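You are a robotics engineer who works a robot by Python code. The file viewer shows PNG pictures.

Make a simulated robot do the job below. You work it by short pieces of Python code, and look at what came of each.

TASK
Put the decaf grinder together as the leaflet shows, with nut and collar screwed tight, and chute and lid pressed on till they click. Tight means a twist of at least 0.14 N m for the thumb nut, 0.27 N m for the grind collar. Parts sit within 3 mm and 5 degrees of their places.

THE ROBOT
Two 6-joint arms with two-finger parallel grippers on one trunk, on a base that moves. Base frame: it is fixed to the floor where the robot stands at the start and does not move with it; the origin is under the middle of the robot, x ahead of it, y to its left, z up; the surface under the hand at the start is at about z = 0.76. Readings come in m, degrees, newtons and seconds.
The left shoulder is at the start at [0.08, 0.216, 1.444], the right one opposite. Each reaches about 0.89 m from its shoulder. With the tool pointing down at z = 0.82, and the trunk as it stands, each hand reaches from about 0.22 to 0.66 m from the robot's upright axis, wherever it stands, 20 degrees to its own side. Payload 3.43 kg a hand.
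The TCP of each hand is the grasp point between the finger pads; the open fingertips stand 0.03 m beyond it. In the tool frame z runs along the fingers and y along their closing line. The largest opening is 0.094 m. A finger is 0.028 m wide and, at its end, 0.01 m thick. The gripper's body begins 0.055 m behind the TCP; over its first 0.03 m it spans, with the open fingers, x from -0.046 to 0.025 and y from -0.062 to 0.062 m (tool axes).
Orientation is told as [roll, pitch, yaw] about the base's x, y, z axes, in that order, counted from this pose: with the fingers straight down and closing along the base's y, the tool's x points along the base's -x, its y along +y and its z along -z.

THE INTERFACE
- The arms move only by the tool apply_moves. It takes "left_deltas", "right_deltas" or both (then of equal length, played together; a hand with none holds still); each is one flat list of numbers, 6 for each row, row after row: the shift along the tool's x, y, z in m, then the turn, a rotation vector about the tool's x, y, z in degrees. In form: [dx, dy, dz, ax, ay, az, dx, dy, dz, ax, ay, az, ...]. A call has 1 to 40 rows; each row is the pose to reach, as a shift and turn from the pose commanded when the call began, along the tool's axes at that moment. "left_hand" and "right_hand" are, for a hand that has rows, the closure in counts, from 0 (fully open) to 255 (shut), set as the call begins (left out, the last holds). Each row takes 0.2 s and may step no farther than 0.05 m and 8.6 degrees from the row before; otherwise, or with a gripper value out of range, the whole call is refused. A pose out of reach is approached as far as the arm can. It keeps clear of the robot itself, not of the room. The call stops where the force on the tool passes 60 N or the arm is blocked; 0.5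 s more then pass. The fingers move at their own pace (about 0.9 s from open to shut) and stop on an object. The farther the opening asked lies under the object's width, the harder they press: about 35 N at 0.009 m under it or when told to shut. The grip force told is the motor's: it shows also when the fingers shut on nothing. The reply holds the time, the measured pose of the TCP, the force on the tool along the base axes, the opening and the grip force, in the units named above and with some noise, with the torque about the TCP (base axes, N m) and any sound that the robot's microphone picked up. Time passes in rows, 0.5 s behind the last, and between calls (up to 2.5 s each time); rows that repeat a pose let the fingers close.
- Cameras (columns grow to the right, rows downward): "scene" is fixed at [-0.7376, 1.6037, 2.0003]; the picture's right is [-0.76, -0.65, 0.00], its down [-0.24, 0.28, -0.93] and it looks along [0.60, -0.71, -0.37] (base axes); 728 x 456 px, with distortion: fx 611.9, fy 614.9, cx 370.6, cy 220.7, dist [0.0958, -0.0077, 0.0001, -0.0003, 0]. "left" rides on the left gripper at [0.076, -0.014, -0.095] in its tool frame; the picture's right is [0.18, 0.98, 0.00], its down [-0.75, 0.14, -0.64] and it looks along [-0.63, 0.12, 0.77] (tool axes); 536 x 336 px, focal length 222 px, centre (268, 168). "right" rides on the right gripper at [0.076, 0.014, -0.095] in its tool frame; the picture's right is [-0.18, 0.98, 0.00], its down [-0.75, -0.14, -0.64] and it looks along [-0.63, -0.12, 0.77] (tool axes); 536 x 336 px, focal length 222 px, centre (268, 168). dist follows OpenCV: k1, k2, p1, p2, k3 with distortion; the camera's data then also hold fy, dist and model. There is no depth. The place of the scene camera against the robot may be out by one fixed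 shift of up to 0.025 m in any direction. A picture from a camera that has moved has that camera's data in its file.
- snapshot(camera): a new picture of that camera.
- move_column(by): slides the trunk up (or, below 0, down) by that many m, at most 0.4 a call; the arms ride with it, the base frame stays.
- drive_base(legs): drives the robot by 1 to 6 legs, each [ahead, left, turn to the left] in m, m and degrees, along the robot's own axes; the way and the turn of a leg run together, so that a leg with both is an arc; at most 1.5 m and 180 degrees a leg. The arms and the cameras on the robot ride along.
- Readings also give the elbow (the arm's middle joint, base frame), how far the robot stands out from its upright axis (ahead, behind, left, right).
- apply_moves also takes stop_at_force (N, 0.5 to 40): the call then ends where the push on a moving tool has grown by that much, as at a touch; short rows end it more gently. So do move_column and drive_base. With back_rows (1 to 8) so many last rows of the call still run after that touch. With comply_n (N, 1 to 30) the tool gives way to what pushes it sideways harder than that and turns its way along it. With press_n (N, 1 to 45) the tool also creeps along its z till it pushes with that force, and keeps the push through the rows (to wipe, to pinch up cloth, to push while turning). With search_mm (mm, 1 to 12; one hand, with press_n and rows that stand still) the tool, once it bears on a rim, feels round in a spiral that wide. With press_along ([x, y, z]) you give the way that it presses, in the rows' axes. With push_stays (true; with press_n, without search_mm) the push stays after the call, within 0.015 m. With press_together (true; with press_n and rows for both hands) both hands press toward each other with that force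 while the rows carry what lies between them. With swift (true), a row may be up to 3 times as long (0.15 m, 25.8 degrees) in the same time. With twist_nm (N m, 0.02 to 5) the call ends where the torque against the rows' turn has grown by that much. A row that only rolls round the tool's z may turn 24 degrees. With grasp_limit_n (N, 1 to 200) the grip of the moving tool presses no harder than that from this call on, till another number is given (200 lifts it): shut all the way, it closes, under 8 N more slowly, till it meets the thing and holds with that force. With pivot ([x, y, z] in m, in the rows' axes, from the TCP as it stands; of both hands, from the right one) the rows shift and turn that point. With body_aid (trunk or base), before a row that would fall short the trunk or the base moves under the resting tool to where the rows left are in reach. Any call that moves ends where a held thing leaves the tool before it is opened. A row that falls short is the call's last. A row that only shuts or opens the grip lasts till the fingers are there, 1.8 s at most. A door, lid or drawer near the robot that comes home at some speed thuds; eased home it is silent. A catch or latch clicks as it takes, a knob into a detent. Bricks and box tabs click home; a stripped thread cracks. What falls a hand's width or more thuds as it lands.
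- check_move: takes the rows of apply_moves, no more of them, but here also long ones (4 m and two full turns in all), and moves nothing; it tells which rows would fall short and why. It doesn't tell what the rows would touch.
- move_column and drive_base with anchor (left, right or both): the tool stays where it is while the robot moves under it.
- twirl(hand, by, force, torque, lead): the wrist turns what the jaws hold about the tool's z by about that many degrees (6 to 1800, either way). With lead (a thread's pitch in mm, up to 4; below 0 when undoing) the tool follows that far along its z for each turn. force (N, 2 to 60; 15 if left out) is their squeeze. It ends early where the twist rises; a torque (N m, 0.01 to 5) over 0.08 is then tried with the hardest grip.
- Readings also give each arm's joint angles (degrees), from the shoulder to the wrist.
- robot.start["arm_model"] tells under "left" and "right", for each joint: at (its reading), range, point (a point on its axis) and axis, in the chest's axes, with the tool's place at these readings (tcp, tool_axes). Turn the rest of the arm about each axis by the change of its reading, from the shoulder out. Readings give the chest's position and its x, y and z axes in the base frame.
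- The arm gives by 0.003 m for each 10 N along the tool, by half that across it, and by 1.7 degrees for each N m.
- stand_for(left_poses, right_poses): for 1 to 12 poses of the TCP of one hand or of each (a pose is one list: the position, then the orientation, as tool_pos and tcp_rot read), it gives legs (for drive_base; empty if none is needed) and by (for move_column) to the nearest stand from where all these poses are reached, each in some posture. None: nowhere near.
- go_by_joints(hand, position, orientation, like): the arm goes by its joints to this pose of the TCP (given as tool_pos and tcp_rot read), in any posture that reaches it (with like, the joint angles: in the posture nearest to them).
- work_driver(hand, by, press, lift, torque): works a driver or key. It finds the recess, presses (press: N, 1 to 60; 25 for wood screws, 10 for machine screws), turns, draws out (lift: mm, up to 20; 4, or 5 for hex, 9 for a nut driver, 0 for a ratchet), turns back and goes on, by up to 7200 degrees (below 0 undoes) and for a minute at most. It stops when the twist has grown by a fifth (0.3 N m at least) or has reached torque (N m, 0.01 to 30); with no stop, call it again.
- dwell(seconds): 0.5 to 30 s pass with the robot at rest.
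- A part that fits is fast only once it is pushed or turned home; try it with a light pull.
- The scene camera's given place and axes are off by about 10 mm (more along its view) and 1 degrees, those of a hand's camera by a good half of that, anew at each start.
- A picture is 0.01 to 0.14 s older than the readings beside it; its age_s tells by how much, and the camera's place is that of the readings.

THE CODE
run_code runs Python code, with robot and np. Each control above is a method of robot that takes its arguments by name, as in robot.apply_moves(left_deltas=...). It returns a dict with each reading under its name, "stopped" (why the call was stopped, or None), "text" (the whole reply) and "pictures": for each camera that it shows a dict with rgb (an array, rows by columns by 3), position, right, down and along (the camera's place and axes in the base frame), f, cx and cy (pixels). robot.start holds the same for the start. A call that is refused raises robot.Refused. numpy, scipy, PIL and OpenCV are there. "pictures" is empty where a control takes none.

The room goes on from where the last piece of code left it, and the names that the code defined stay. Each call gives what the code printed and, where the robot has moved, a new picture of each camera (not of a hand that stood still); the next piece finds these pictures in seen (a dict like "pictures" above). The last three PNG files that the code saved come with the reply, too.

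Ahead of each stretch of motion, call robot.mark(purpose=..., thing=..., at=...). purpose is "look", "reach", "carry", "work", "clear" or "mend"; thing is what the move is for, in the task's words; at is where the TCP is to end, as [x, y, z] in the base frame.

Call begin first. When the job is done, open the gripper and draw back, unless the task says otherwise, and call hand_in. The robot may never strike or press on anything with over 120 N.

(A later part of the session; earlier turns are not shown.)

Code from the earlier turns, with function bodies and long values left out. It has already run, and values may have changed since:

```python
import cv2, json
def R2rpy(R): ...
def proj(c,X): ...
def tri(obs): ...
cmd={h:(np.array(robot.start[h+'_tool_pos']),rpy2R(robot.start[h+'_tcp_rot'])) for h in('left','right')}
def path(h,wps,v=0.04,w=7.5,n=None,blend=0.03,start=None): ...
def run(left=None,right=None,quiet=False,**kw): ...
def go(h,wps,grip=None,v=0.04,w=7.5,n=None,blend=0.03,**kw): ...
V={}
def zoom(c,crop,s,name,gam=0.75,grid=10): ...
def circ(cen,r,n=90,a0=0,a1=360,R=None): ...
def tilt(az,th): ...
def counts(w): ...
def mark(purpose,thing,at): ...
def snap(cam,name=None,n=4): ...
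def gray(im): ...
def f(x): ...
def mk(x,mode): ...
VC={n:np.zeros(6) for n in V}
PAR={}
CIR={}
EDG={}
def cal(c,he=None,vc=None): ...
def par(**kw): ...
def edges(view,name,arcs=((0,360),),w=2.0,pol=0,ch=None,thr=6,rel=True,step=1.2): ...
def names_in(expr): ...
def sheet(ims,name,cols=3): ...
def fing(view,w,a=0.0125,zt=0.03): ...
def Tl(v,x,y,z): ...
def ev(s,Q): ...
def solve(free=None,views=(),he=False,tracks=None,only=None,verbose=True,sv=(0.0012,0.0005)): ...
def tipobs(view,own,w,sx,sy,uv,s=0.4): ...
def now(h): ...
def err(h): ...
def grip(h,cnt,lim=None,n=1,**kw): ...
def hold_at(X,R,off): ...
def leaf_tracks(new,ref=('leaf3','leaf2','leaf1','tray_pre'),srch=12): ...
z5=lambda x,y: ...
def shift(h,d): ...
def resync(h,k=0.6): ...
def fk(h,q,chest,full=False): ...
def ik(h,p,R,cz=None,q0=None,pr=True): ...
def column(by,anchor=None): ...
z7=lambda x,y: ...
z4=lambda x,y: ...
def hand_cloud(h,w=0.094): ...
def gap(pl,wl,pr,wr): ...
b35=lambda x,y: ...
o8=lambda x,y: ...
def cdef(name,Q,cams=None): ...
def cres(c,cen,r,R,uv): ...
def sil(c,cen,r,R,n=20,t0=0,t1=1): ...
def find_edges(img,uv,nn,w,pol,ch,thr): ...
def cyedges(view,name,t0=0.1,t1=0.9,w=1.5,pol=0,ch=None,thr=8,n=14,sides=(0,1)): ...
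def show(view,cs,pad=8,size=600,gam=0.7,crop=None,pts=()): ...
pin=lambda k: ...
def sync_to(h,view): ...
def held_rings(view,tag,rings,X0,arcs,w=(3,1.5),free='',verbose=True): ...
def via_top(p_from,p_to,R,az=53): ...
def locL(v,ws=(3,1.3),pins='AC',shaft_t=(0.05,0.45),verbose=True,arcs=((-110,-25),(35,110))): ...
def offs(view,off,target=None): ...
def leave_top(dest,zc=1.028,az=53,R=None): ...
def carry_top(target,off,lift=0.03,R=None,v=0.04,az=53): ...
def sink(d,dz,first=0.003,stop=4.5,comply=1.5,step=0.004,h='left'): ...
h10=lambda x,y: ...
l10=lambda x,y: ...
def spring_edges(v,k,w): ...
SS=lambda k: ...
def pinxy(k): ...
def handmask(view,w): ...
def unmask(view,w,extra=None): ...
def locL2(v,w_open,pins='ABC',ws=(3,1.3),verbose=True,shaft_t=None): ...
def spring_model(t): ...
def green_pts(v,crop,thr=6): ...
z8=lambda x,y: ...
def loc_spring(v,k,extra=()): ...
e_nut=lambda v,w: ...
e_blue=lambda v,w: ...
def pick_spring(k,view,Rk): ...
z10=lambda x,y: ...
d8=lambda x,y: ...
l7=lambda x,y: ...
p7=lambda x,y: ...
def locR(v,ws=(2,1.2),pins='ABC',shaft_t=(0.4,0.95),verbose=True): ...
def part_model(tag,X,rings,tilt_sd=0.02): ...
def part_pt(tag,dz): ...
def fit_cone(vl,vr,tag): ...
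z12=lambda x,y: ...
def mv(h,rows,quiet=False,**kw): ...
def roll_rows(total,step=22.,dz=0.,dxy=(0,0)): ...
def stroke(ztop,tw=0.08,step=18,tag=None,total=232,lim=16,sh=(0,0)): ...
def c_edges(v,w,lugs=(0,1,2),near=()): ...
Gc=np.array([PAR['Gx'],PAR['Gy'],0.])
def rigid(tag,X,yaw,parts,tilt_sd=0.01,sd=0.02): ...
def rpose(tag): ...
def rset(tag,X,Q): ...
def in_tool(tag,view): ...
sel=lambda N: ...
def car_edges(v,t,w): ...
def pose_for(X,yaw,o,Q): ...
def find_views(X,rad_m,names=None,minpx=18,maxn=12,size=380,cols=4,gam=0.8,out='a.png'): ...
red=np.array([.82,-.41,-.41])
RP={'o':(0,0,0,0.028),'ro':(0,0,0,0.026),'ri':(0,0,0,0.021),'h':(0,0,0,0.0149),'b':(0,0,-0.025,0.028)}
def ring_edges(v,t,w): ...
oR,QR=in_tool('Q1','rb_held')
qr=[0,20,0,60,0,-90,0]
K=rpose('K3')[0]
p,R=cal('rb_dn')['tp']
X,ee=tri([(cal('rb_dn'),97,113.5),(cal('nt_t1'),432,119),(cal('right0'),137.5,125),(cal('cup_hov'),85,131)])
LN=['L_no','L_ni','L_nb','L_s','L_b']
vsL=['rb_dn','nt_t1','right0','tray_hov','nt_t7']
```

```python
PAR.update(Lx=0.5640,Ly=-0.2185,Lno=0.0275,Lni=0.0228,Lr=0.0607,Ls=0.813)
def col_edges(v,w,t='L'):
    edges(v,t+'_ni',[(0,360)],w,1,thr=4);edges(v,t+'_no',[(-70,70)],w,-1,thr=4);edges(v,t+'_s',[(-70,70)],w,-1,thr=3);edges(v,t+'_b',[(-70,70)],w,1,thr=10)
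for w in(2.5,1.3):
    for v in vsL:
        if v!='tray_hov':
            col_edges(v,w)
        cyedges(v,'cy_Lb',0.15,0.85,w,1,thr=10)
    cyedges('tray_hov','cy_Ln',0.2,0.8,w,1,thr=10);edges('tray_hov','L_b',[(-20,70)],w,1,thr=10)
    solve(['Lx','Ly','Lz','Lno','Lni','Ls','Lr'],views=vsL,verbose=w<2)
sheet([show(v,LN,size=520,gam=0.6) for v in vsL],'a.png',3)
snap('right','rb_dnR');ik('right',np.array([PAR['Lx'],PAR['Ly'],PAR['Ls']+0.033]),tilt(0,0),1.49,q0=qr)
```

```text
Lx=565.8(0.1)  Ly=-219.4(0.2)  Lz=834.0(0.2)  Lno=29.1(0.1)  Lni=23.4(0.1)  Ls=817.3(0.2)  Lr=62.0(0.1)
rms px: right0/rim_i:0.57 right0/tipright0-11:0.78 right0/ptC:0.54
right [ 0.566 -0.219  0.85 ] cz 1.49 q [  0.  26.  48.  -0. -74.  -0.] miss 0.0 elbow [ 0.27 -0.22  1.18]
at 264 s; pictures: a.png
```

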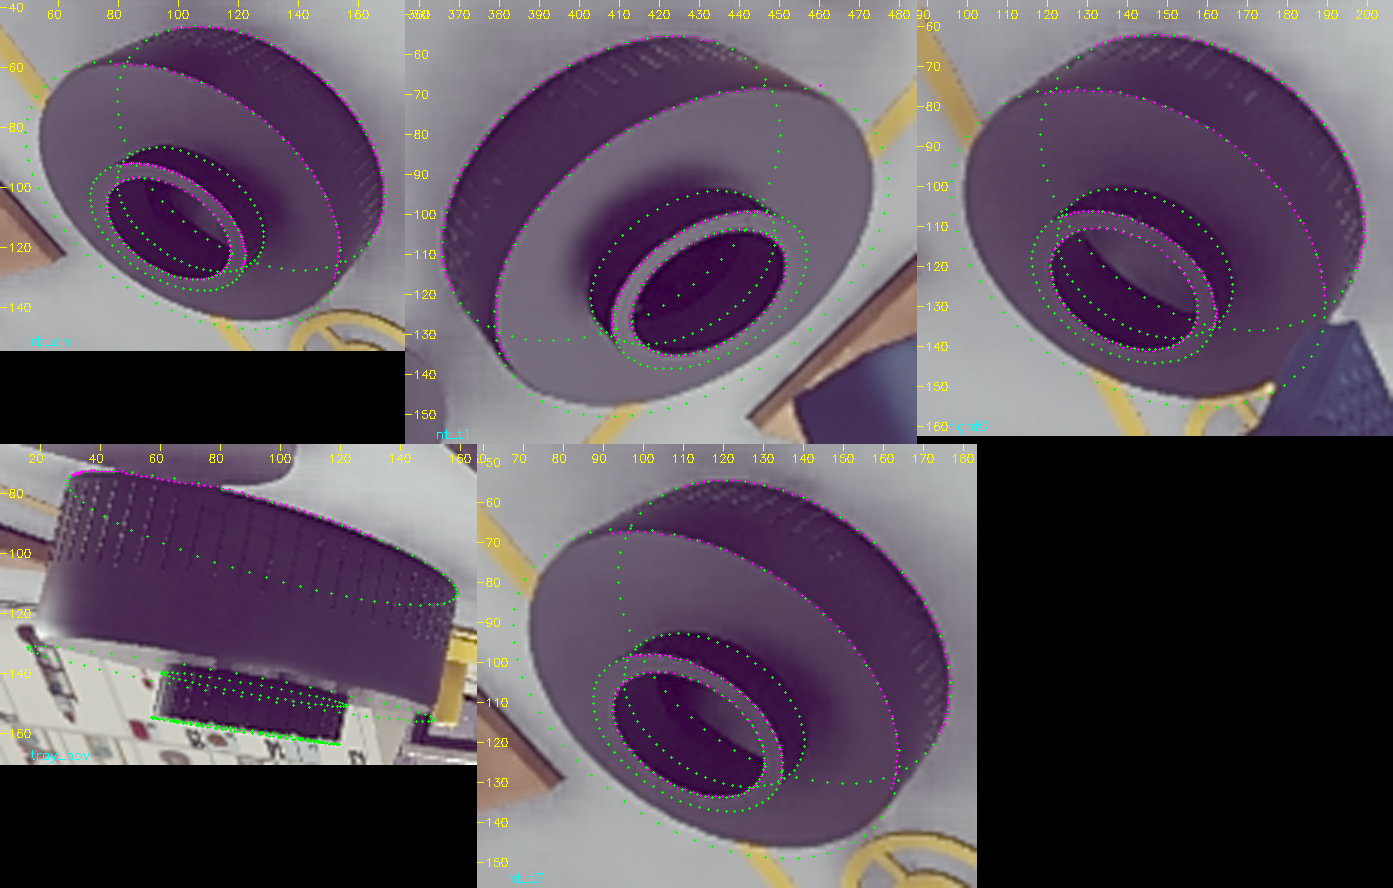

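```python
par(Lsr=0.0595,Ls=0.815)
CIR['L_s']=('Lx,Ly,Ls,Lsr',)
for v in vsL: EDG.pop((v,'cy_Lb'),None)
for w in(3,2,1.3):
    for v in vsL:
        if v!='tray_hov':
            col_edges(v,w);edges(v,'L_s',[(-70,70),(110,250)] if v!='right0' else [(-70,70),(110,170)],w,0,thr=3);edges(v,'L_nb',[(-50,50)],min(w,2),1,thr=3)
    cyedges('tray_hov','cy_Ln',0.2,0.8,w,1,thr=10);edges('tray_hov','L_b',[(-20,70)],w,1,thr=10);edges('tray_hov','L_s',[(-70,70)],w,0,thr=5)
    solve(['Lx','Ly','Lz','Lno','Lni','Ls','Lr','Lsr'],views=vsL,verbose=w<2)
sheet([show(v,LN,size=520,gam=0.6) for v in vsL],'a.png',3)
```

```text
Lx=565.9(0.1)  Ly=-219.5(0.2)  Lz=833.9(0.1)  Lno=29.1(0.0)  Lni=23.4(0.1)  Ls=813.7(0.1)  Lr=62.0(0.1)  Lsr=60.1(0.1)
rms px: right0/rim_i:0.58 right0/tipright0-11:0.78 right0/ptC:0.55
at 264 s; pictures: a.png
```

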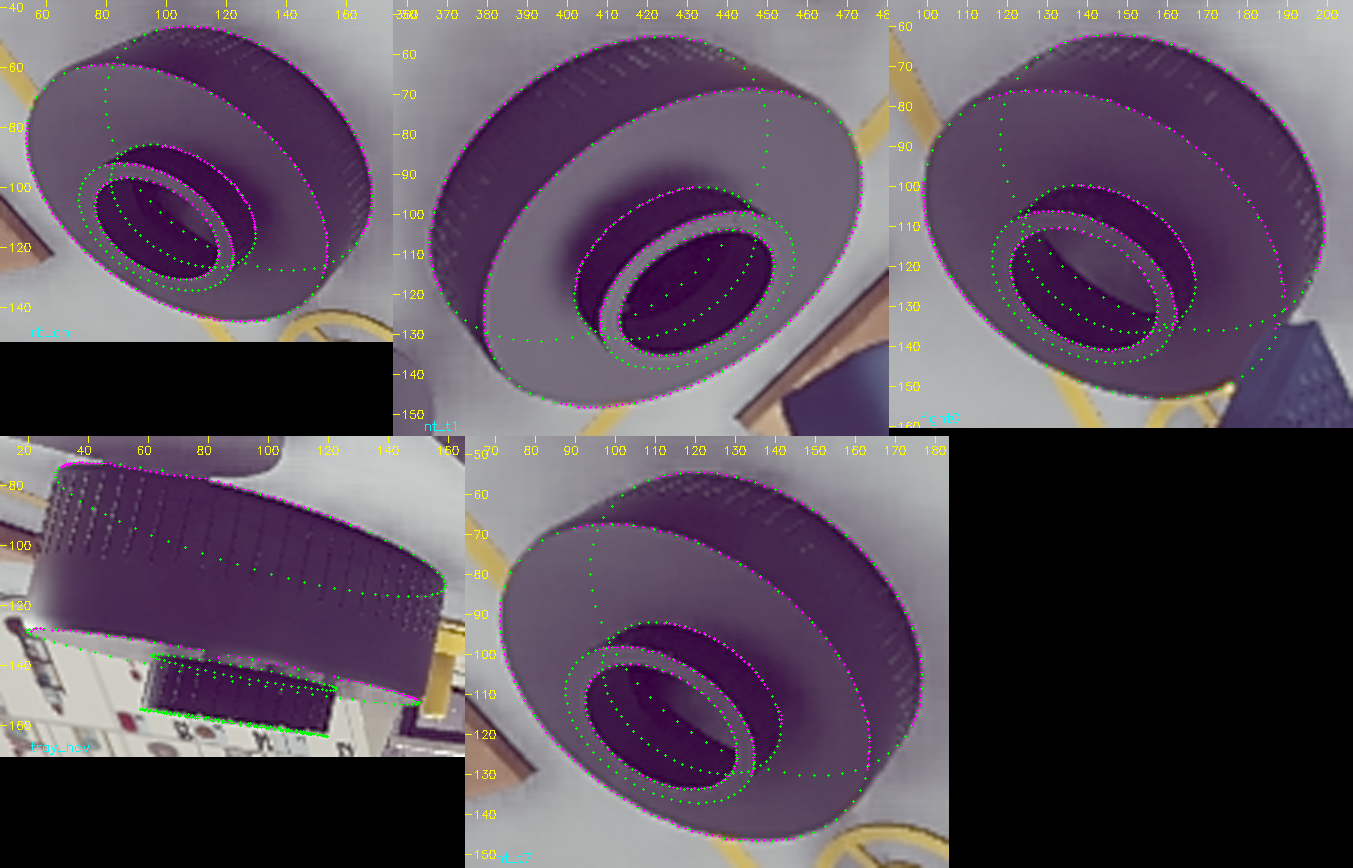

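```python
def cam_at(h,p,R):
    c=dict(V['rb_dn'] if h=='left' else V['rb_dnR']);c['tp']=(np.array(p),R);c['rgb']=np.zeros((336,536,3),np.uint8);V['_t']=c;return cal('_t')
def cyl_pts(c,r,z0,z1): return np.vstack([circ([c[0],c[1],z],r,24) for z in np.linspace(z0,z1,4)])
Xc=cyl_pts(Gc,0.062,0.925,1.01)
for p,az,t in[((0.612,0.176,0.995),-32,35),((0.58,0.19,0.96),-40,35),((0.56,0.19,0.95),-30,40),((0.55,0.19,0.95),-25,40),((0.54,0.18,0.95),-20,40),((0.56,0.20,0.96),-30,35)]:
    R=tilt(az,t);c=cam_at('left',p,R);uv=proj(c,Xc);m=handmask('_t',0.076);m[205:,:110]=0
    ok=(uv[:,0]>0)&(uv[:,0]<535)&(uv[:,1]>0)&(uv[:,1]<335);hid=m[np.clip(uv[:,1],0,335).astype(int),np.clip(uv[:,0],0,535).astype(int)]>0
    g=min(gap((np.array(p),R),0.076,(Gc+[0,0,z],tilt(a,0)),0.07) for a in range(0,360,30) for z in(1.015,1.085))
    print(p,az,t,'cam',c['position'].round(3),'uv',uv.min(0).round(),uv.max(0).round(),'hidden',hid.mean().round(2),'gap',round(g,3));ik('left',np.array(p),R,q0=[0,20,0,90,0,-80,0])
```

```text
(0.612, 0.176, 0.995) -32 35 cam [0.506 0.223 1.025] uv [-95.  20.] [168. 197.] hidden 0.22 gap 0.039
left [0.612 0.176 0.995] cz 1.4906 q [  3.  12.  87.  20. -71. -37.] miss 0.0 elbow [0.19 0.22 1.14]
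(0.58, 0.19, 0.96) -40 35 cam [0.481 0.251 0.99 ] uv [ 16. 121.] [194. 240.] hidden 0.57 gap 0.08
left [0.58 0.19 0.96] cz 1.4906 q [  7.   9.  86.  26. -71. -50.] miss 0.0 elbow [0.17 0.23 1.14]
(0.56, 0.19, 0.95) -30 40 cam [0.45  0.234 0.969] uv [ -5. 119.] [183. 243.] hidden 0.51 gap 0.093
left [0.56 0.19 0.95] cz 1.4906 q [  6.   2.  91.  26. -61. -42.] miss 0.0 elbow [0.13 0.22 1.13]
(0.55, 0.19, 0.95) -25 40 cam [0.437 0.224 0.969] uv [-19. 115.] [177. 243.] hidden 0.48 gap 0.094
left [0.55 0.19 0.95] cz 1.4906 q [  5.  -1.  93.  22. -59. -36.] miss 0.0 elbow [0.11 0.22 1.13]
(0.54, 0.18, 0.95) -20 40 cam [0.424 0.204 0.969] uv [-26. 112.] [178. 246.] hidden 0.47 gap 0.086
left [0.54 0.18 0.95] cz 1.4906 q [  2.  -3.  96.  17. -56. -26.] miss 0.0 elbow [0.1  0.22 1.13]
(0.56, 0.2, 0.96) -30 35 cam [0.452 0.243 0.99 ] uv [-16. 115.] [177. 238.] hidden 0.47 gap 0.089
left [0.56 0.2  0.96] cz 1.4906 q [  6.   4.  92.  22. -68. -40.] miss 0.0 elbow [0.14 0.22 1.13]
at 264 s; pictures: none, as the robot has not moved
```

```python
Xc=cyl_pts(Gc,0.062,0.925,0.99);Xh=cyl_pts(Gc,0.03,1.0,1.03)
cam_at('left',(0.5,0.2,1),tilt(0,0));m=cv2.erode(handmask('_t',0.076),np.ones((5,5),np.uint8))
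res=[]
for x in(0.48,0.52,0.56,0.60):
  for y in(0.14,0.17,0.2):
    for z in(0.97,1.0,1.03):
      for az in(-80,-70,-60,-50,-40):
        for t in(40,48,56):
            R=tilt(az,t);c=cam_at('left',(x,y,z),R);o=[]
            for XX in(Xc,Xh):
                uv=proj(c,XX);ok=(uv[:,0]>0)&(uv[:,0]<535)&(uv[:,1]>0)&(uv[:,1]<335);hid=(m[np.clip(uv[:,1],0,335).astype(int),np.clip(uv[:,0],0,535).astype(int)]>0)|~ok;o.append(hid.mean())
            res.append((o[0]+0.5*o[1]+t*0.003+np.linalg.norm(c['position'][:2]-Gc[:2])*0.8,x,y,z,az,t,round(o[0],2),round(o[1],2),c['position'].round(3)))
res.sort(key=lambda a:a[0])
for a in res[:12]:
    p=np.array(a[1:4]);R=tilt(a[4],a[5]);g=min(gap((p,R),0.076,(Gc+[0,0,z],tilt(b,0)),0.07) for b in range(0,360,45) for z in(1.015,1.085))
    print(np.round(a[0],2),a[1:],'gap',round(g,3))
```

```text
0.36 (0.52, 0.14, 1.03, -70, 40, np.float64(0.02), np.float64(0.0), array([0.464, 0.244, 1.049])) gap 0.049
0.36 (0.52, 0.17, 1.03, -70, 40, np.float64(0.0), np.float64(0.0), array([0.464, 0.274, 1.049])) gap 0.077
0.36 (0.52, 0.14, 1.03, -70, 48, np.float64(0.0), np.float64(0.0), array([0.464, 0.246, 1.033])) gap 0.06
0.37 (0.56, 0.14, 1.03, -80, 40, np.float64(0.04), np.float64(0.0), array([0.523, 0.252, 1.049])) gap 0.04
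0.37 (0.56, 0.14, 1.03, -80, 48, np.float64(0.02), np.float64(0.0), array([0.523, 0.254, 1.033])) gap 0.051
0.37 (0.48, 0.17, 1.03, -60, 40, np.float64(0.0), np.float64(0.0), array([0.407, 0.263, 1.049])) gap 0.095
0.37 (0.48, 0.14, 1.03, -60, 40, np.float64(0.02), np.float64(0.0), array([0.407, 0.233, 1.049])) gap 0.07
0.38 (0.52, 0.2, 1.03, -80, 40, np.float64(0.0), np.float64(0.0), array([0.483, 0.312, 1.049])) gap 0.106
0.38 (0.52, 0.17, 1.0, -70, 48, np.float64(0.0), np.float64(0.0), array([0.464, 0.276, 1.003])) gap 0.09
0.38 (0.52, 0.17, 1.03, -70, 48, np.float64(0.0), np.float64(0.0), array([0.464, 0.276, 1.033])) gap 0.088
0.38 (0.56, 0.14, 1.03, -80, 56, np.float64(0.01), np.float64(0.0), array([0.523, 0.253, 1.016])) gap 0.056
0.38 (0.52, 0.14, 1.03, -70, 56, np.float64(0.0), np.float64(0.0), array([0.464, 0.245, 1.016])) gap 0.064
at 264 s; pictures: none, as the robot has not moved
```

```python
OBL=(np.array([0.52,0.16,1.03]),tilt(-70,42));ik('left',*OBL,q0=[0,20,0,90,0,-80,0])
p0,Rc=cmd['left']
mark('clear','ring burr',OBL[0])
grip('left',counts(0.076),quiet=True)
Rk=tilt(70,0);pk=np.array([PAR['Lx'],PAR['Ly'],0.8137+0.0035+0.03])
cmd['right']=now('right')
mark('reach','grind collar',pk)
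L=path('left',[(p0+[0,0,0.033],Rc),(p0+[-0.02,0.05,0.042],tilt(-40,10)),OBL],v=0.035,blend=0.012)
Rr_=path('right',[(pk+[0,0,0.045],Rk)],n=len(L))
print(len(L),min(gap(a,0.076,b,0.078) for a,b in zip(L,Rr_)))
r=run(left=L,right=Rr_,right_hand=counts(0.078))
err('right')
snap('left','rb_doneL');snap('right','co_pre')
sheet([zoom(V['rb_doneL'],(180,0,400,160),4,None,grid=20),show('co_pre',LN,size=700,gam=0.6)],'a.png',2)
```

```text
left [0.52 0.16 1.03] cz 1.4906 q [ 10.   7.  97.  41. -95. -73.] miss 0.0 elbow [0.16 0.23 1.14]
11 0.06187472338115484
t 269.2 stopped: None
  left [0.5198, 0.161, 1.0277] [-0.2, -42.1, -69.6] F [0.4, 0.0, -0.7] T [0.0, -0.01, -0.01] w 0.0757 g 0.0 q [10.7, 7.4, 0.0, 97.1, 41.5, -94.5, -73.2]
  right [0.5655, -0.2209, 0.8927] [-0.1, 0.2, 70.0] F [-0.6, -0.6, 0.4] T [0.01, -0.02, 0.02] w 0.0778 g 0.0 q [0.5, 22.5, 0.0, 61.2, -0.3, -83.6, -70.5]
  | left joints allow a turn about the tool's z of: [100.0, -240.0] | right joints allow a turn about the tool's z of: [240.0, -100.0]
  now right [ 0.5647 -0.2205  0.8931] [-0.15  0.29 70.  ] now-cmd mm [-1.2 -1.   0.9] [-0.33 -0.05 -0.  ]
at 269 s; pictures: scene, right, left, a.png
```

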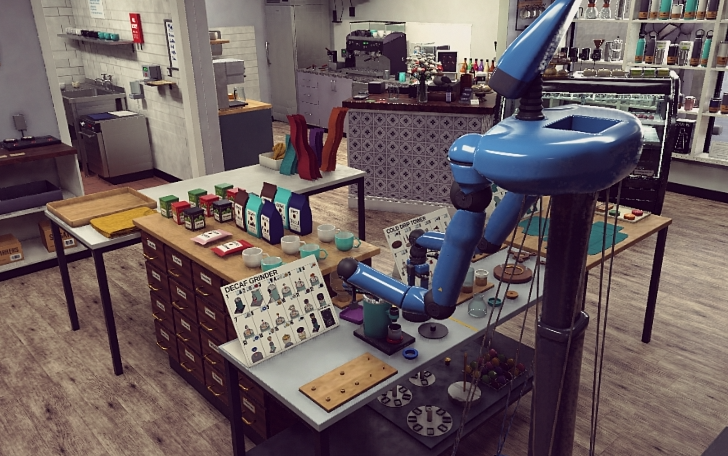

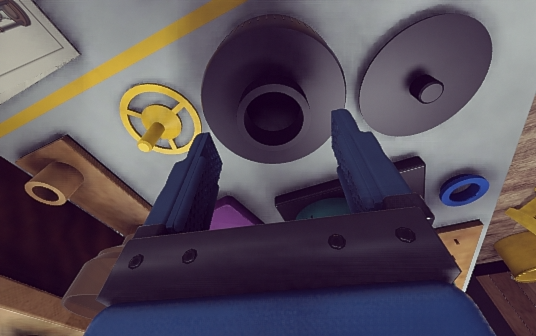

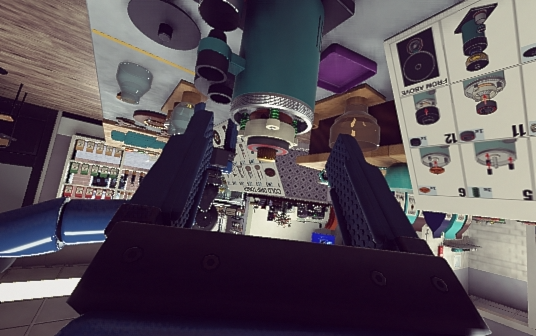

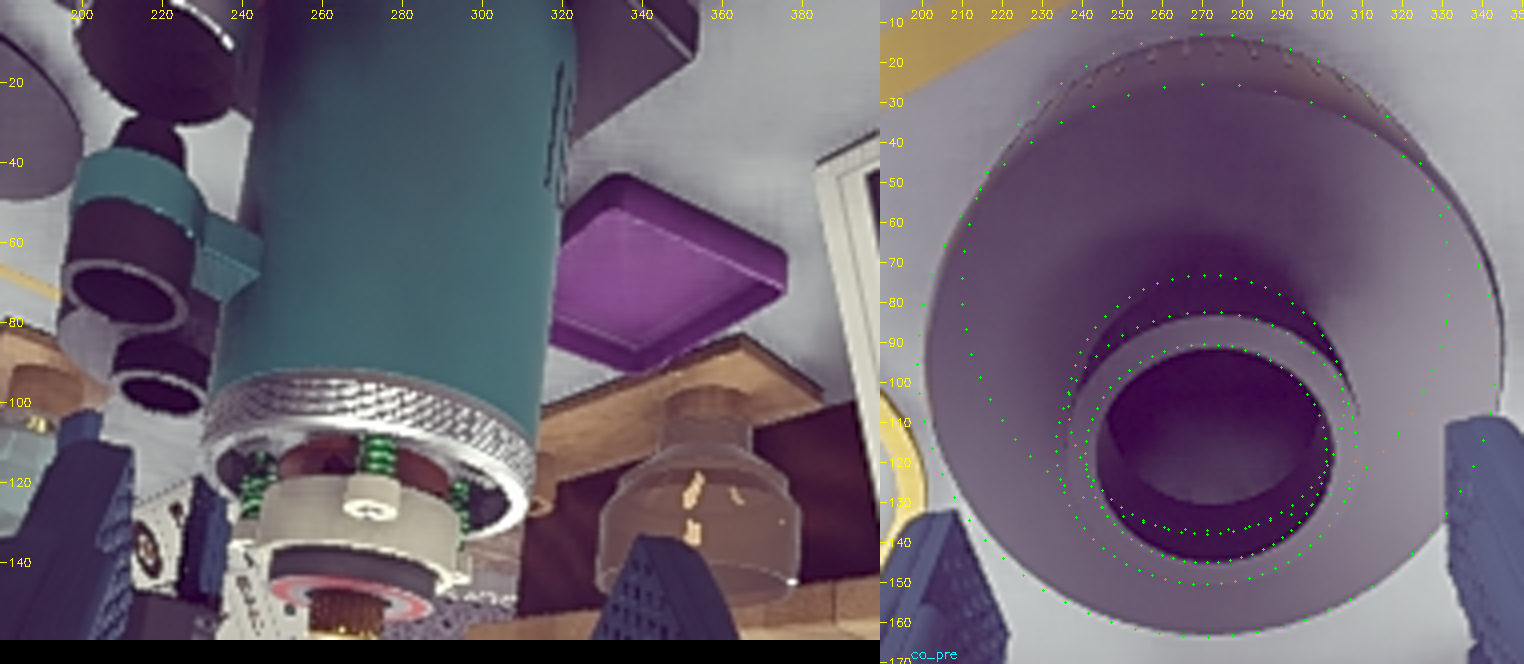

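```python
v='co_pre'
for w in(3,1.3):
    edges(v,'L_ni',[(0,360)],w,1,thr=4);edges(v,'L_no',[(-70,70)],w,-1,thr=4);edges(v,'L_s',[(-70,70),(100,260)],w,0,thr=4);edges(v,'L_b',[(-35,35)],w,1,thr=8);edges(v,'L_nb',[(-60,60)],min(w,2),1,thr=3)
    unmask(v,0.078)
    solve(['Lx','Ly','Lz','Lno','Lni','Ls','Lr','Lsr'],views=vsL+[v],verbose=w<2,sv=(0.0012,0.0008))
print(VC[v])
CIR['cy_body']=('Gx,Gy,0.80,Gbr,0.92',);par(Gbr=0.055)
vL='rb_doneL';N4=rigid('Q3',Gc+[0,0,0.978],0,RP,0.01,sd=0.001)
for w in(2,1.2):
    cyedges(vL,'cy_body',0.3,0.95,w,0,thr=8);edges(vL,'K3_o',[(-80,80)],w,0,thr=12);edges(vL,'K3_l0',[(0,360)],w,-1,thr=12);edges(vL,'rim_o',[(70,130),(-100,-70)],w,-1,thr=12);cyedges(vL,'cy_nut',0.4,0.9,w,0,thr=8,n=6)
    solve(['Gbr'],views=[vL],verbose=w<2,sv=(0.001,0.001))
    edges(vL,'Q3_ri',[(-120,120)],w,1,ch=red,thr=10);edges(vL,'Q3_ro',[(-120,120)],w,-1,ch=red,thr=10);solve(['Q3'+k for k in'xyzab'],verbose=w<2)
sheet([show(vL,['Q3_ro','K3_o','K3_l0','rim_o','cy_body','cy_nut'],size=800,crop=(215,40,335,175)),show('co_pre',LN,size=700,gam=0.6)],'a.png',2)
```

```text
Lx=566.0(0.1)  Ly=-219.6(0.2)  Lz=833.8(0.1)  Lno=29.1(0.0)  Lni=23.4(0.0)  Ls=813.6(0.1)  Lr=62.2(0.1)  Lsr=60.1(0.1)
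rms px: right0/rim_i:0.55 right0/tipright0-11:0.78 right0/ptC:0.51
[ 0.0021 -0.0012 -0.      0.0007 -0.0023  0.0011]
Gbr=55.9(0.2)
rms px: rb_doneL/K3_o:0.67 rb_doneL/Q3_ri:0.70
 vc rb_doneL [-0.09 -0.19  0.31  1.42  0.67  0.17]
Q3x=591.9(0.4)  Q3y=4.6(0.8)  Q3z=977.8(0.2)  Q3a=-0.7(6.3)  Q3b=-0.7(5.2)
rms px: rb_doneL/Q3_ri:0.56
at 269 s; pictures: a.png
```

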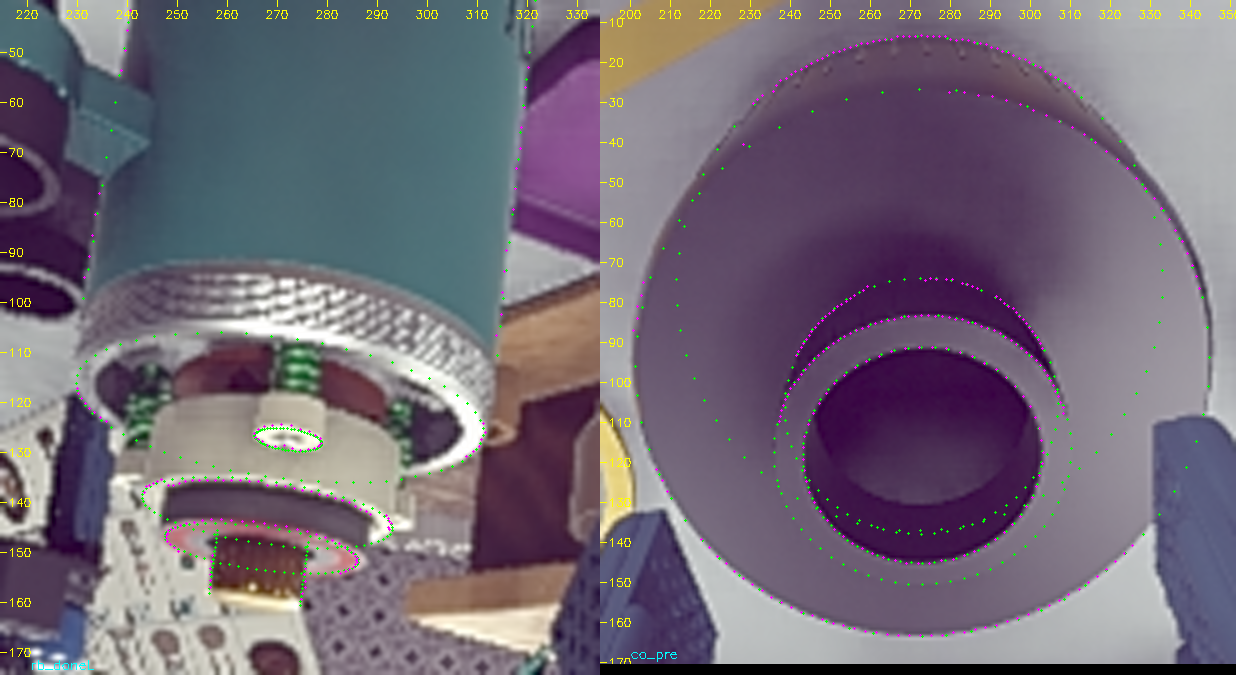

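```python
pk=np.array([PAR['Lx'],PAR['Ly'],0.8137+0.0035+0.03])
sync_to('right','co_pre');print(cmd['right'][0],R2rpy(cmd['right'][1]))
go('right',[(pk,Rk)],v=0.018,stop_at_force=6)
r=grip('right',255,200)
snap('right','co_held')
LP={'ni':(0,0,0.0738,0.0234),'no':(0,0,0.0738,0.0291),'nb':(0,0,0.0536,0.0291),'s':(0,0,0.0536,0.0601),'b':(0,0,0,0.0622)}
NL=rigid('M1',[PAR['Lx'],PAR['Ly'],0.76],0,LP,0.003)
def coll_edges(v,t,w,wo=0.058):
    edges(v,t+'_ni',[(0,360)],w,1,thr=4);edges(v,t+'_no',[(-60,60)],w,-1,thr=4);edges(v,t+'_s',[(-80,80),(150,210)],w,0,thr=4);edges(v,t+'_b',[(-30,30)],w,0,thr=8);edges(v,t+'_nb',[(-50,50)],min(w,2),1,thr=3)
    m=handmask(v,wo)
    for s in('_s','_b'):
        E_=EDG[(v,t+s)]
        if len(E_): uv=np.clip(np.round(E_).astype(int),0,[535,335]);EDG[(v,t+s)]=E_[m[uv[:,1],uv[:,0]]==0]
for w in(3,1.3):
    coll_edges('co_held','M1',w);solve(['M1'+k for k in'xyzab'],verbose=w<2)
oM,QM=in_tool('M1','co_held');print(oM,QM.round(4))
sheet([show('co_held',NL,size=800,gam=0.6)],'a.png',2)
```

```text
[ 0.5657 -0.2224  0.8941] [-0.0882  0.0774 69.9988]
t 271.6 stopped: None
  right [0.5649, -0.2184, 0.8444] [0.0, 0.1, 70.1] F [-0.7, -0.6, -0.4] T [-0.01, -0.02, -0.02] w 0.0778 g 0.0 q [0.3, 26.3, 0.0, 46.2, -0.1, -72.5, -70.3]
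  | right joints allow a turn about the tool's z of: [240.0, -100.0]
t 272.8 stopped: None
  right [0.5654, -0.217, 0.8462] [0.0, 0.1, 70.0] F [-0.3, -1.6, 0.5] T [0.08, -0.07, -0.04] w 0.0564 g 34.6 q [0.3, 26.5, 0.0, 45.8, -0.1, -72.4, -70.3]
  | right joints allow a turn about the tool's z of: [240.0, -100.0]
M1x=565.9(0.1)  M1y=-219.0(0.1)  M1z=758.1(0.1)  M1a=2.8(1.1)  M1b=1.3(1.4)
rms px: 
[-0.0003 -0.0003  0.0874] [[-0.3417 -0.9398  0.0033]
 [-0.9398  0.3417 -0.0005]
 [-0.0007 -0.0033 -1.    ]]
at 273 s; pictures: scene, right, a.png
```

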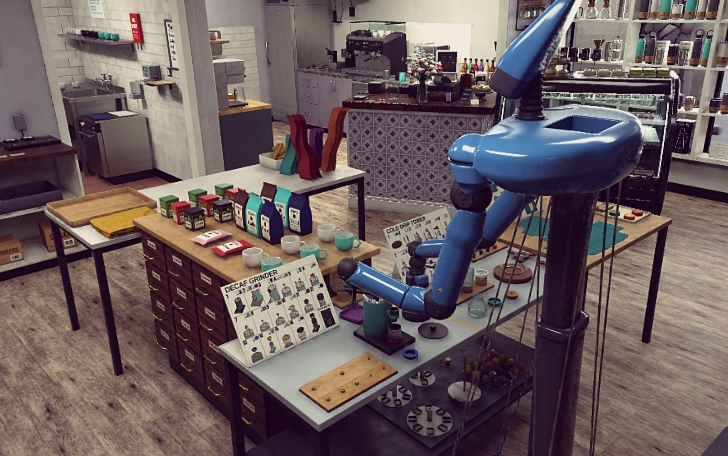

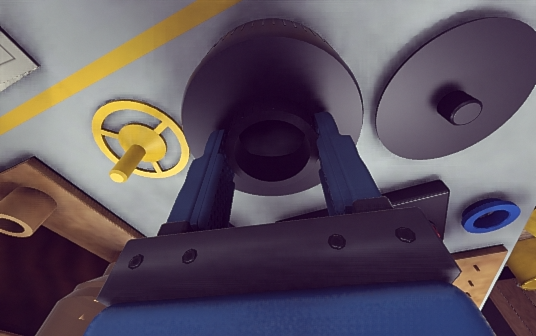

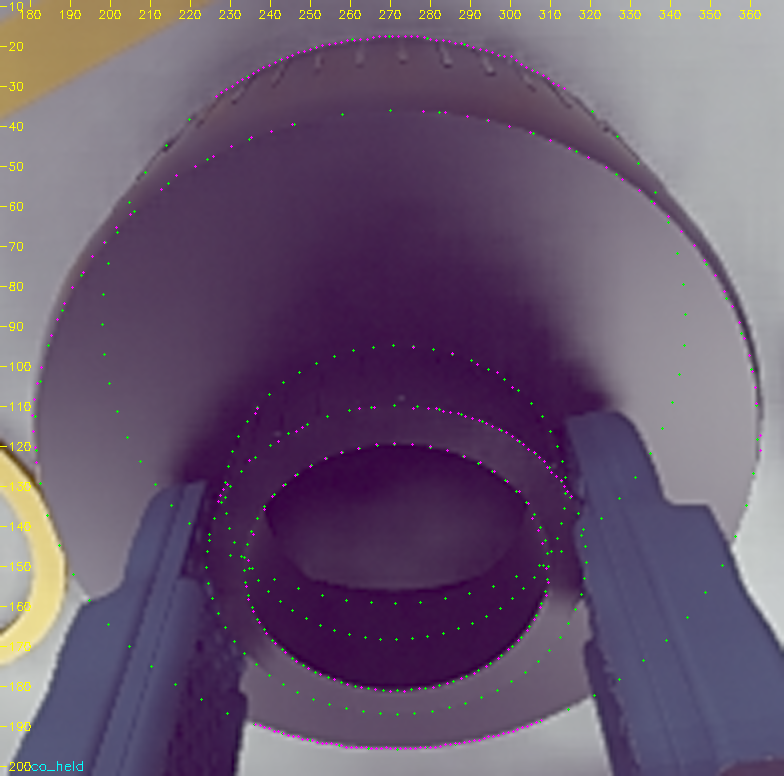

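```python
def hold_pose(X,az,o): R=tilt(az,0);return (np.array(X,float)-R@o,R)
resync('right',0.6);p0,Rc=cmd['right']
hov=hold_pose(Gc+[0,0,0.951],186,oM);ik('right',hov[0],hov[1],q0=[-23,35,0,70,0,-100,-160])
mark('carry','grind collar',hold_pose(Gc+[0,0,0.935],186,oM)[0])
wp=[(p0+[0,0,0.05],tilt(80,0)),hold_pose([0.573,-0.175,0.95],125,oM),hold_pose([0.580,-0.115,1.002],150,oM),hold_pose(Gc+[0,-0.002,1.002],182,oM)]
rows=path('right',wp,v=0.036,blend=0.015)
rows+=[(hov[0]+[0,0,dz],tilt(a,0)) for dz,a in((0.044,185),(0.029,186),(0.014,186),(0.004,186),(0.0,186))]
for p,R in rows: X=p+R@oM;print(round(np.hypot(*(X-Gc)[:2]),3),round(X[2],3),end='; ')
print(min(gap(now('left'),0.076,b,0.058) for b in rows[-10:]))
r=run(right=rows)
err('right')
snap('left','co_hovL');snap('right','co_hov')
p,R=cal('co_hov')['tp'];NL2=rigid('M2',p+R@oM,0,LP,0.005);rset('M2',p+R@oM,R@QM)
sheet([show('co_hovL',NL2+['rim_o','cy_body'],size=800,gam=0.6,crop=(205,50,345,200)),zoom(V['co_hov'],(100,0,450,220),2.5,None,grid=20)],'a.png',2)
```

```text
right [0.591 0.006 1.038] cz 1.4901 q [ -23.   35.   66.    0. -102. -163.] miss 0.0 elbow [ 0.3  -0.12  1.22]
0.227 0.771; 0.226 0.802; 0.221 0.828; 0.213 0.85; 0.206 0.873; 0.199 0.896; 0.192 0.919; 0.185 0.941; 0.171 0.959; 0.154 0.974; 0.136 0.989; 0.117 1.001; 0.09 1.002; 0.063 1.002; 0.036 1.002; 0.011 1.002; 0.002 1.002; 0.0 0.995; 0.0 0.98; 0.0 0.965; 0.0 0.955; 0.0 0.951; 0.09589777836124744
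t 278.1 stopped: None
  right [0.5915, 0.0066, 1.0388] [0.1, 0.2, -174.1] F [0.4, -0.1, -2.2] T [0.0, 0.0, 0.02] w 0.0564 g 34.7 q [-23.6, 35.0, 0.0, 66.8, 0.0, -101.6, -162.3]
  | right joints allow a turn about the tool's z of: [330.0, -10.0]
  now right [0.592  0.0071 1.0379] [   0.06    0.19 -174.15] now-cmd mm [ 0.6  1.4 -0.4] [-0.04 -0.2  -0.15]
at 278 s; pictures: scene, right, a.png
```

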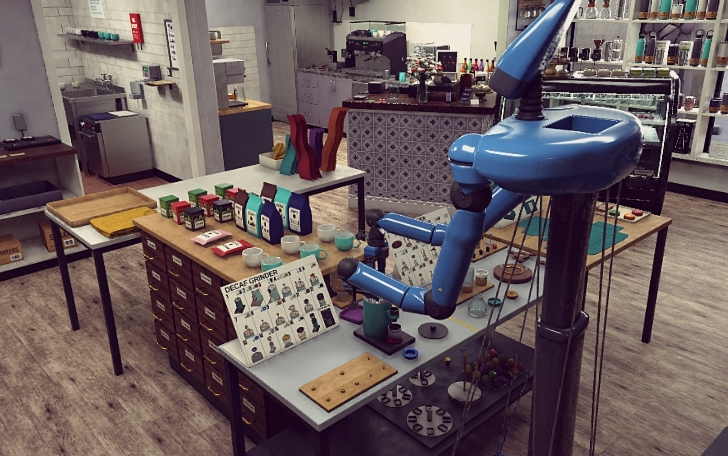

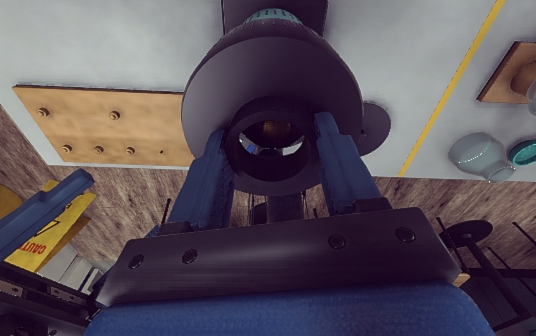

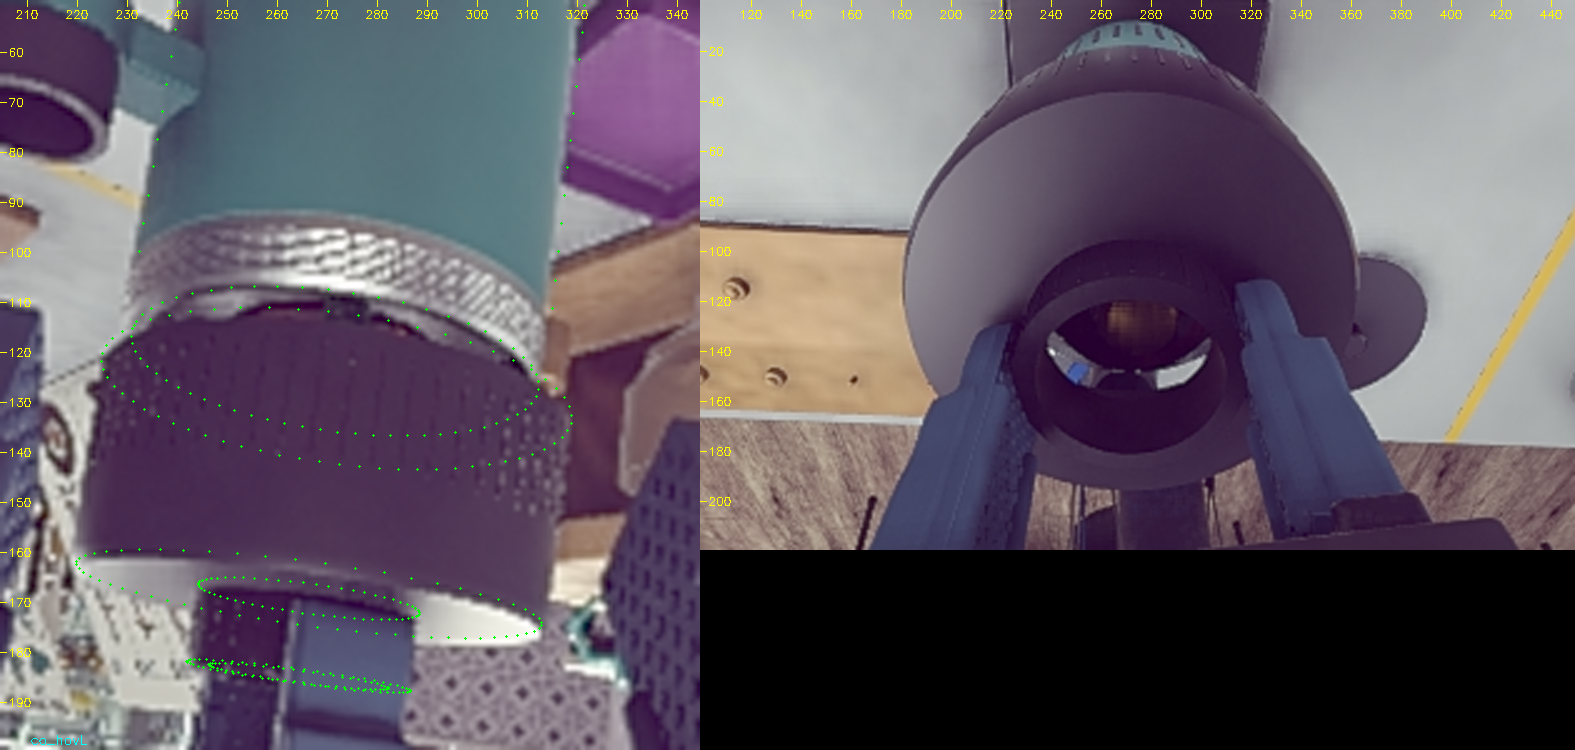

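```python
vL,vR='co_hovL','co_hov'
par(Gtb=0.926,Gbz=0.78);CIR['thr_b']=('Gx,Gy,Gtb,Gbr',);CIR['foot']=('Gx,Gy,Gbz,Gbr',)
edges('rb_doneL','thr_b',[(-75,75)],2,0,thr=10);solve(['Gtb'])
for w in(2,1.2):
    cyedges(vL,'cy_body',0.3,0.95,w,0,thr=8);edges(vL,'thr_b',[(-75,75)],w,0,thr=10)
    solve('zzz',views=[vL],verbose=w<2,sv=(0.001,0.001))
CIR['cy_M2']=('M2x,M2y,M2z,0.0601,M2z+0.0536',)
for w in(2.5,1.2):
    edges(vL,'M2_b',[(-85,85)],w,0,thr=10);edges(vL,'M2_s',[(-110,-50),(40,130)],w,0,thr=10);cyedges(vL,'cy_M2',0.65,0.95,w,0,thr=8,n=8)
    solve(['M2'+k for k in'xyzab'],verbose=w<2)
print('left cam: collar-axis',(rpose('M2')[0]-Gc)*1e3)
print('foot from left views:')
for v in('cup_hov','tray_hov','ch_hovR','ch_dnR'): print(v,proj(cal(v),[[Gc[0],Gc[1],0.78]]))
sheet([show(vL,['M2_b','M2_s','cy_M2','thr_b','cy_body'],size=800,gam=0.6,crop=(205,50,345,200)),show(vR,['foot','cy_nut'],size=800,gam=0.5,crop=(215,0,335,165))],'a.png',2)
```

```text
Gtb=925.5(0.2)
rms px: rb_doneL/thr_b:1.01

rms px: 
 vc co_hovL [ 0.06 -0.55  0.37  1.06  0.66  0.82]
M2x=590.5(0.2)  M2y=13.0(0.4)  M2z=953.6(0.1)  M2a=-3.7(2.9)  M2b=-13.9(2.3)
rms px: co_hovL/M2_b:0.67
left cam: collar-axis [ -0.5974   7.0487 953.5662]
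foot from left views:
cup_hov [[287.5301 103.0048]]
tray_hov [[286.1299 132.2634]]
ch_hovR [[229.1136   6.1976]]
ch_dnR [[230.39    36.7187]]
at 278 s; pictures: a.png
```

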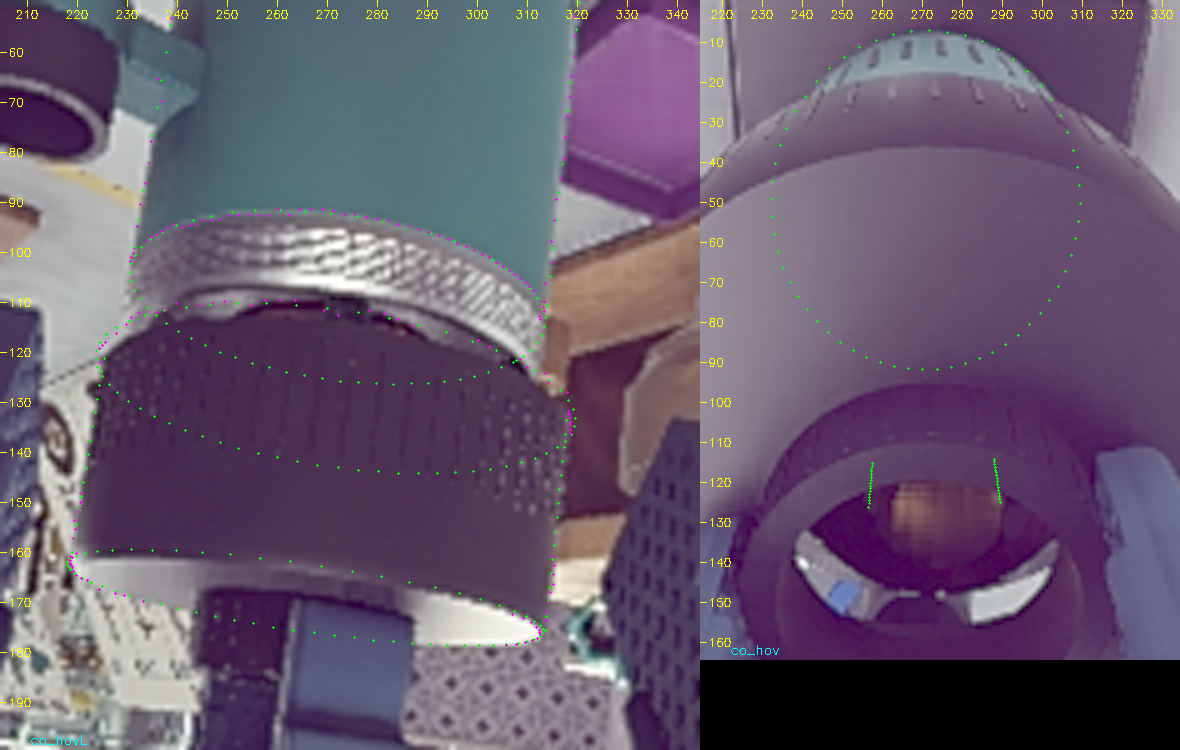

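```python
ims=[]
for v in('ch_dnR','ch_midR','wait1','cup_pre','bw_pre','co_pre','ca_hov','rb_pre'):
    try: ims.append(show(v,['foot'],size=400,gam=0.5,pad=10))
    except Exception as ex: print(v,ex)
sheet(ims,'a.png',4)
```

```text
ch_midR OpenCV(4.12.0) /io/opencv/modules/imgproc/src/resize.cpp:4208: error: (-215:Assertion failed) !ssize.empty() in function 'resize'
at 278 s; pictures: a.png
```

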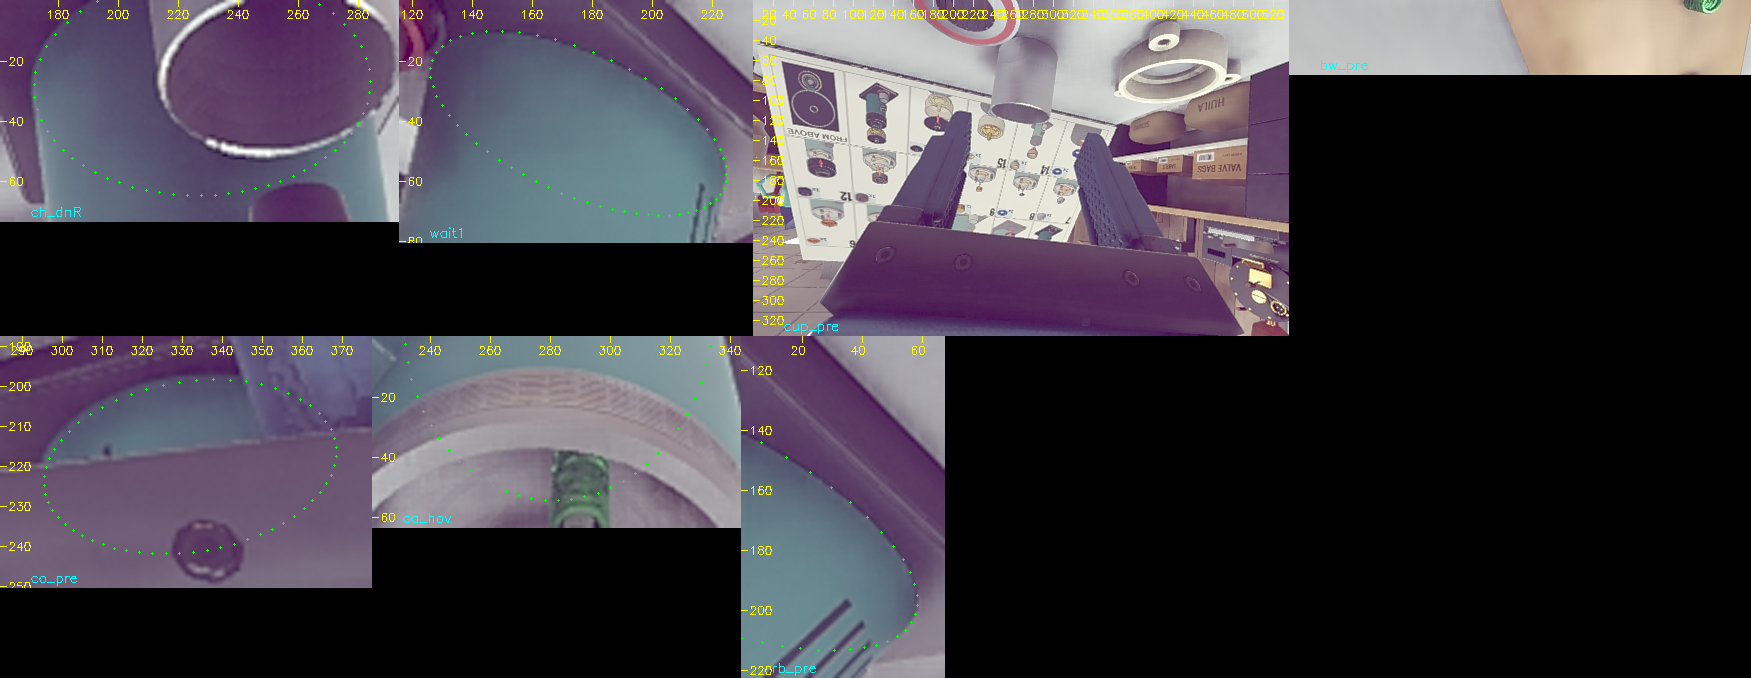

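```python
teal=np.array([-.6,.6,.5])
for w in(2,1.2):
    edges('wait1','foot',[(-70,70)],w,-1,ch=teal,thr=6);edges('rb_pre','foot',[(-10,70),(-70,-10)],w,-1,ch=teal,thr=6);edges('co_pre','foot',[(-70,70)],w,-1,ch=teal,thr=6);unmask('co_pre',0.078) if False else None
    edges(vR,'foot',[(-40,40)],w,-1,ch=teal,thr=6)
    solve(['Gbz'],views=[vR],verbose=w<2,sv=(0.0012,0.001),only=lambda v,n:not n.startswith('M'))
p,R=cal(vR)['tp'];print('right cam: collar-axis',(p+R@oM-Gc)*1e3)
# joint: collar tied to the right hand
for k,(rc,ph,h,r) in LP.items():
    o=oM+QM@[0,0,h];CIR['MT_'+k]=('%f,%f,%f,%f'%(*o,r),vR,QM)
for k in('b','s'): EDG[(vL,'MT_'+k)]=EDG[(vL,'M2_'+k)]
par(Gbr=(PAR['Gbr'],0.0005))
solve(['Gbz'],views=[vR,vL],sv=(0.0012,0.001),only=lambda v,n:not n.startswith(('M2','cy_M2')))
p,R=cal(vR)['tp'];dM=(p+R@oM-Gc);print('joint: collar-axis',dM*1e3,R2rpy(R))
sheet([show(vL,['MT_b','MT_s','thr_b','cy_body'],size=800,gam=0.6,crop=(205,50,345,200)),show(vR,['foot','cy_nut'],size=800,gam=0.5,crop=(215,0,335,165))],'a.png',2)
```

```text
Gbz=780.5(0.1)
rms px: 
 vc co_hov [ 0.61 -0.43  0.    0.65  0.94 -0.01]
right cam: collar-axis [  1.6494   2.4681 950.5743]
Gbz=780.5(0.1)
rms px: co_hovL/MT_b:0.68 co_hovL/MT_s:0.77
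 vc co_hov [-0.59 -3.18  0.03 -0.58  1.63  0.85]
 vc co_hovL [ 1.06  1.09  0.67  2.22 -1.12  0.29]
joint: collar-axis [  1.2116   2.8148 951.4313] [   0.1109    0.3696 -174.1471]
at 278 s; pictures: a.png
```

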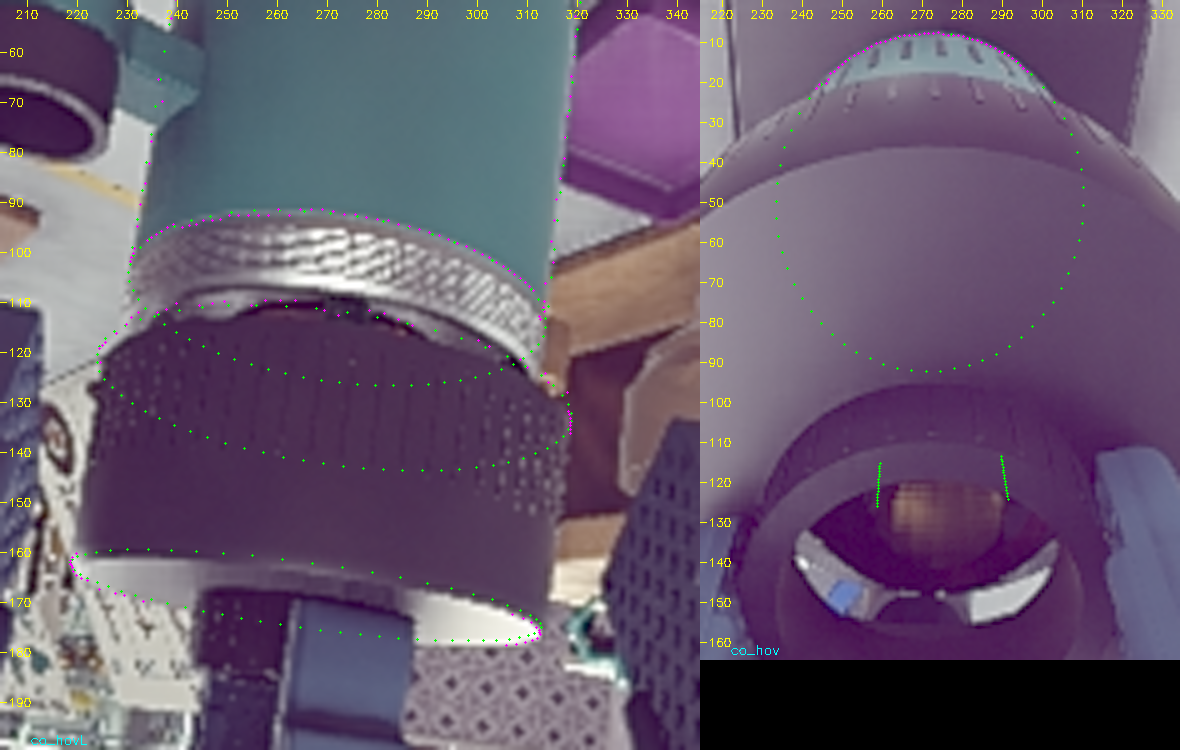

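```python
r=sink(np.array([-0.0014,-0.0026]),-0.024,first=0.003,stop=6,comply=2.0,h='right')
snap('left','co_dnL');snap('right','co_dn')
p,R=cal('co_dn')['tp'];print((p+R@oM-Gc)*1e3);rset('M2',p+R@oM,R@QM)
sheet([show('co_dnL',['M2_b','M2_s','thr_b','rim_o'],size=800,gam=0.6,crop=(205,50,345,200)),show('co_dn',['foot','cy_nut'],size=800,gam=0.5,crop=(215,0,335,185))],'a.png',2)
```

```text
t 280.1 stopped: stopped in row 8 (right hand): the force on the tool changed by as much as was asked; the commanded pose now lies on the row's line, as far along as the tool got
  right [0.5883, 0.0048, 1.0208] [0.1, 0.1, -174.1] F [-1.0, 0.5, -2.0] T [-0.03, -0.05, -0.01] w 0.0564 g 35.0 q [-23.5, 34.3, 0.0, 65.1, 0.0, -99.3, -162.4]
  | right joints allow a turn about the tool's z of: [330.0, -10.0] | stopped in row 8 (right hand): the force on the tool changed by as much as was asked; the commanded pose now lies on the row's line, as far along as the tool got
[ -1.663    0.3329 934.3071]
at 280 s; pictures: scene, right, a.png
```

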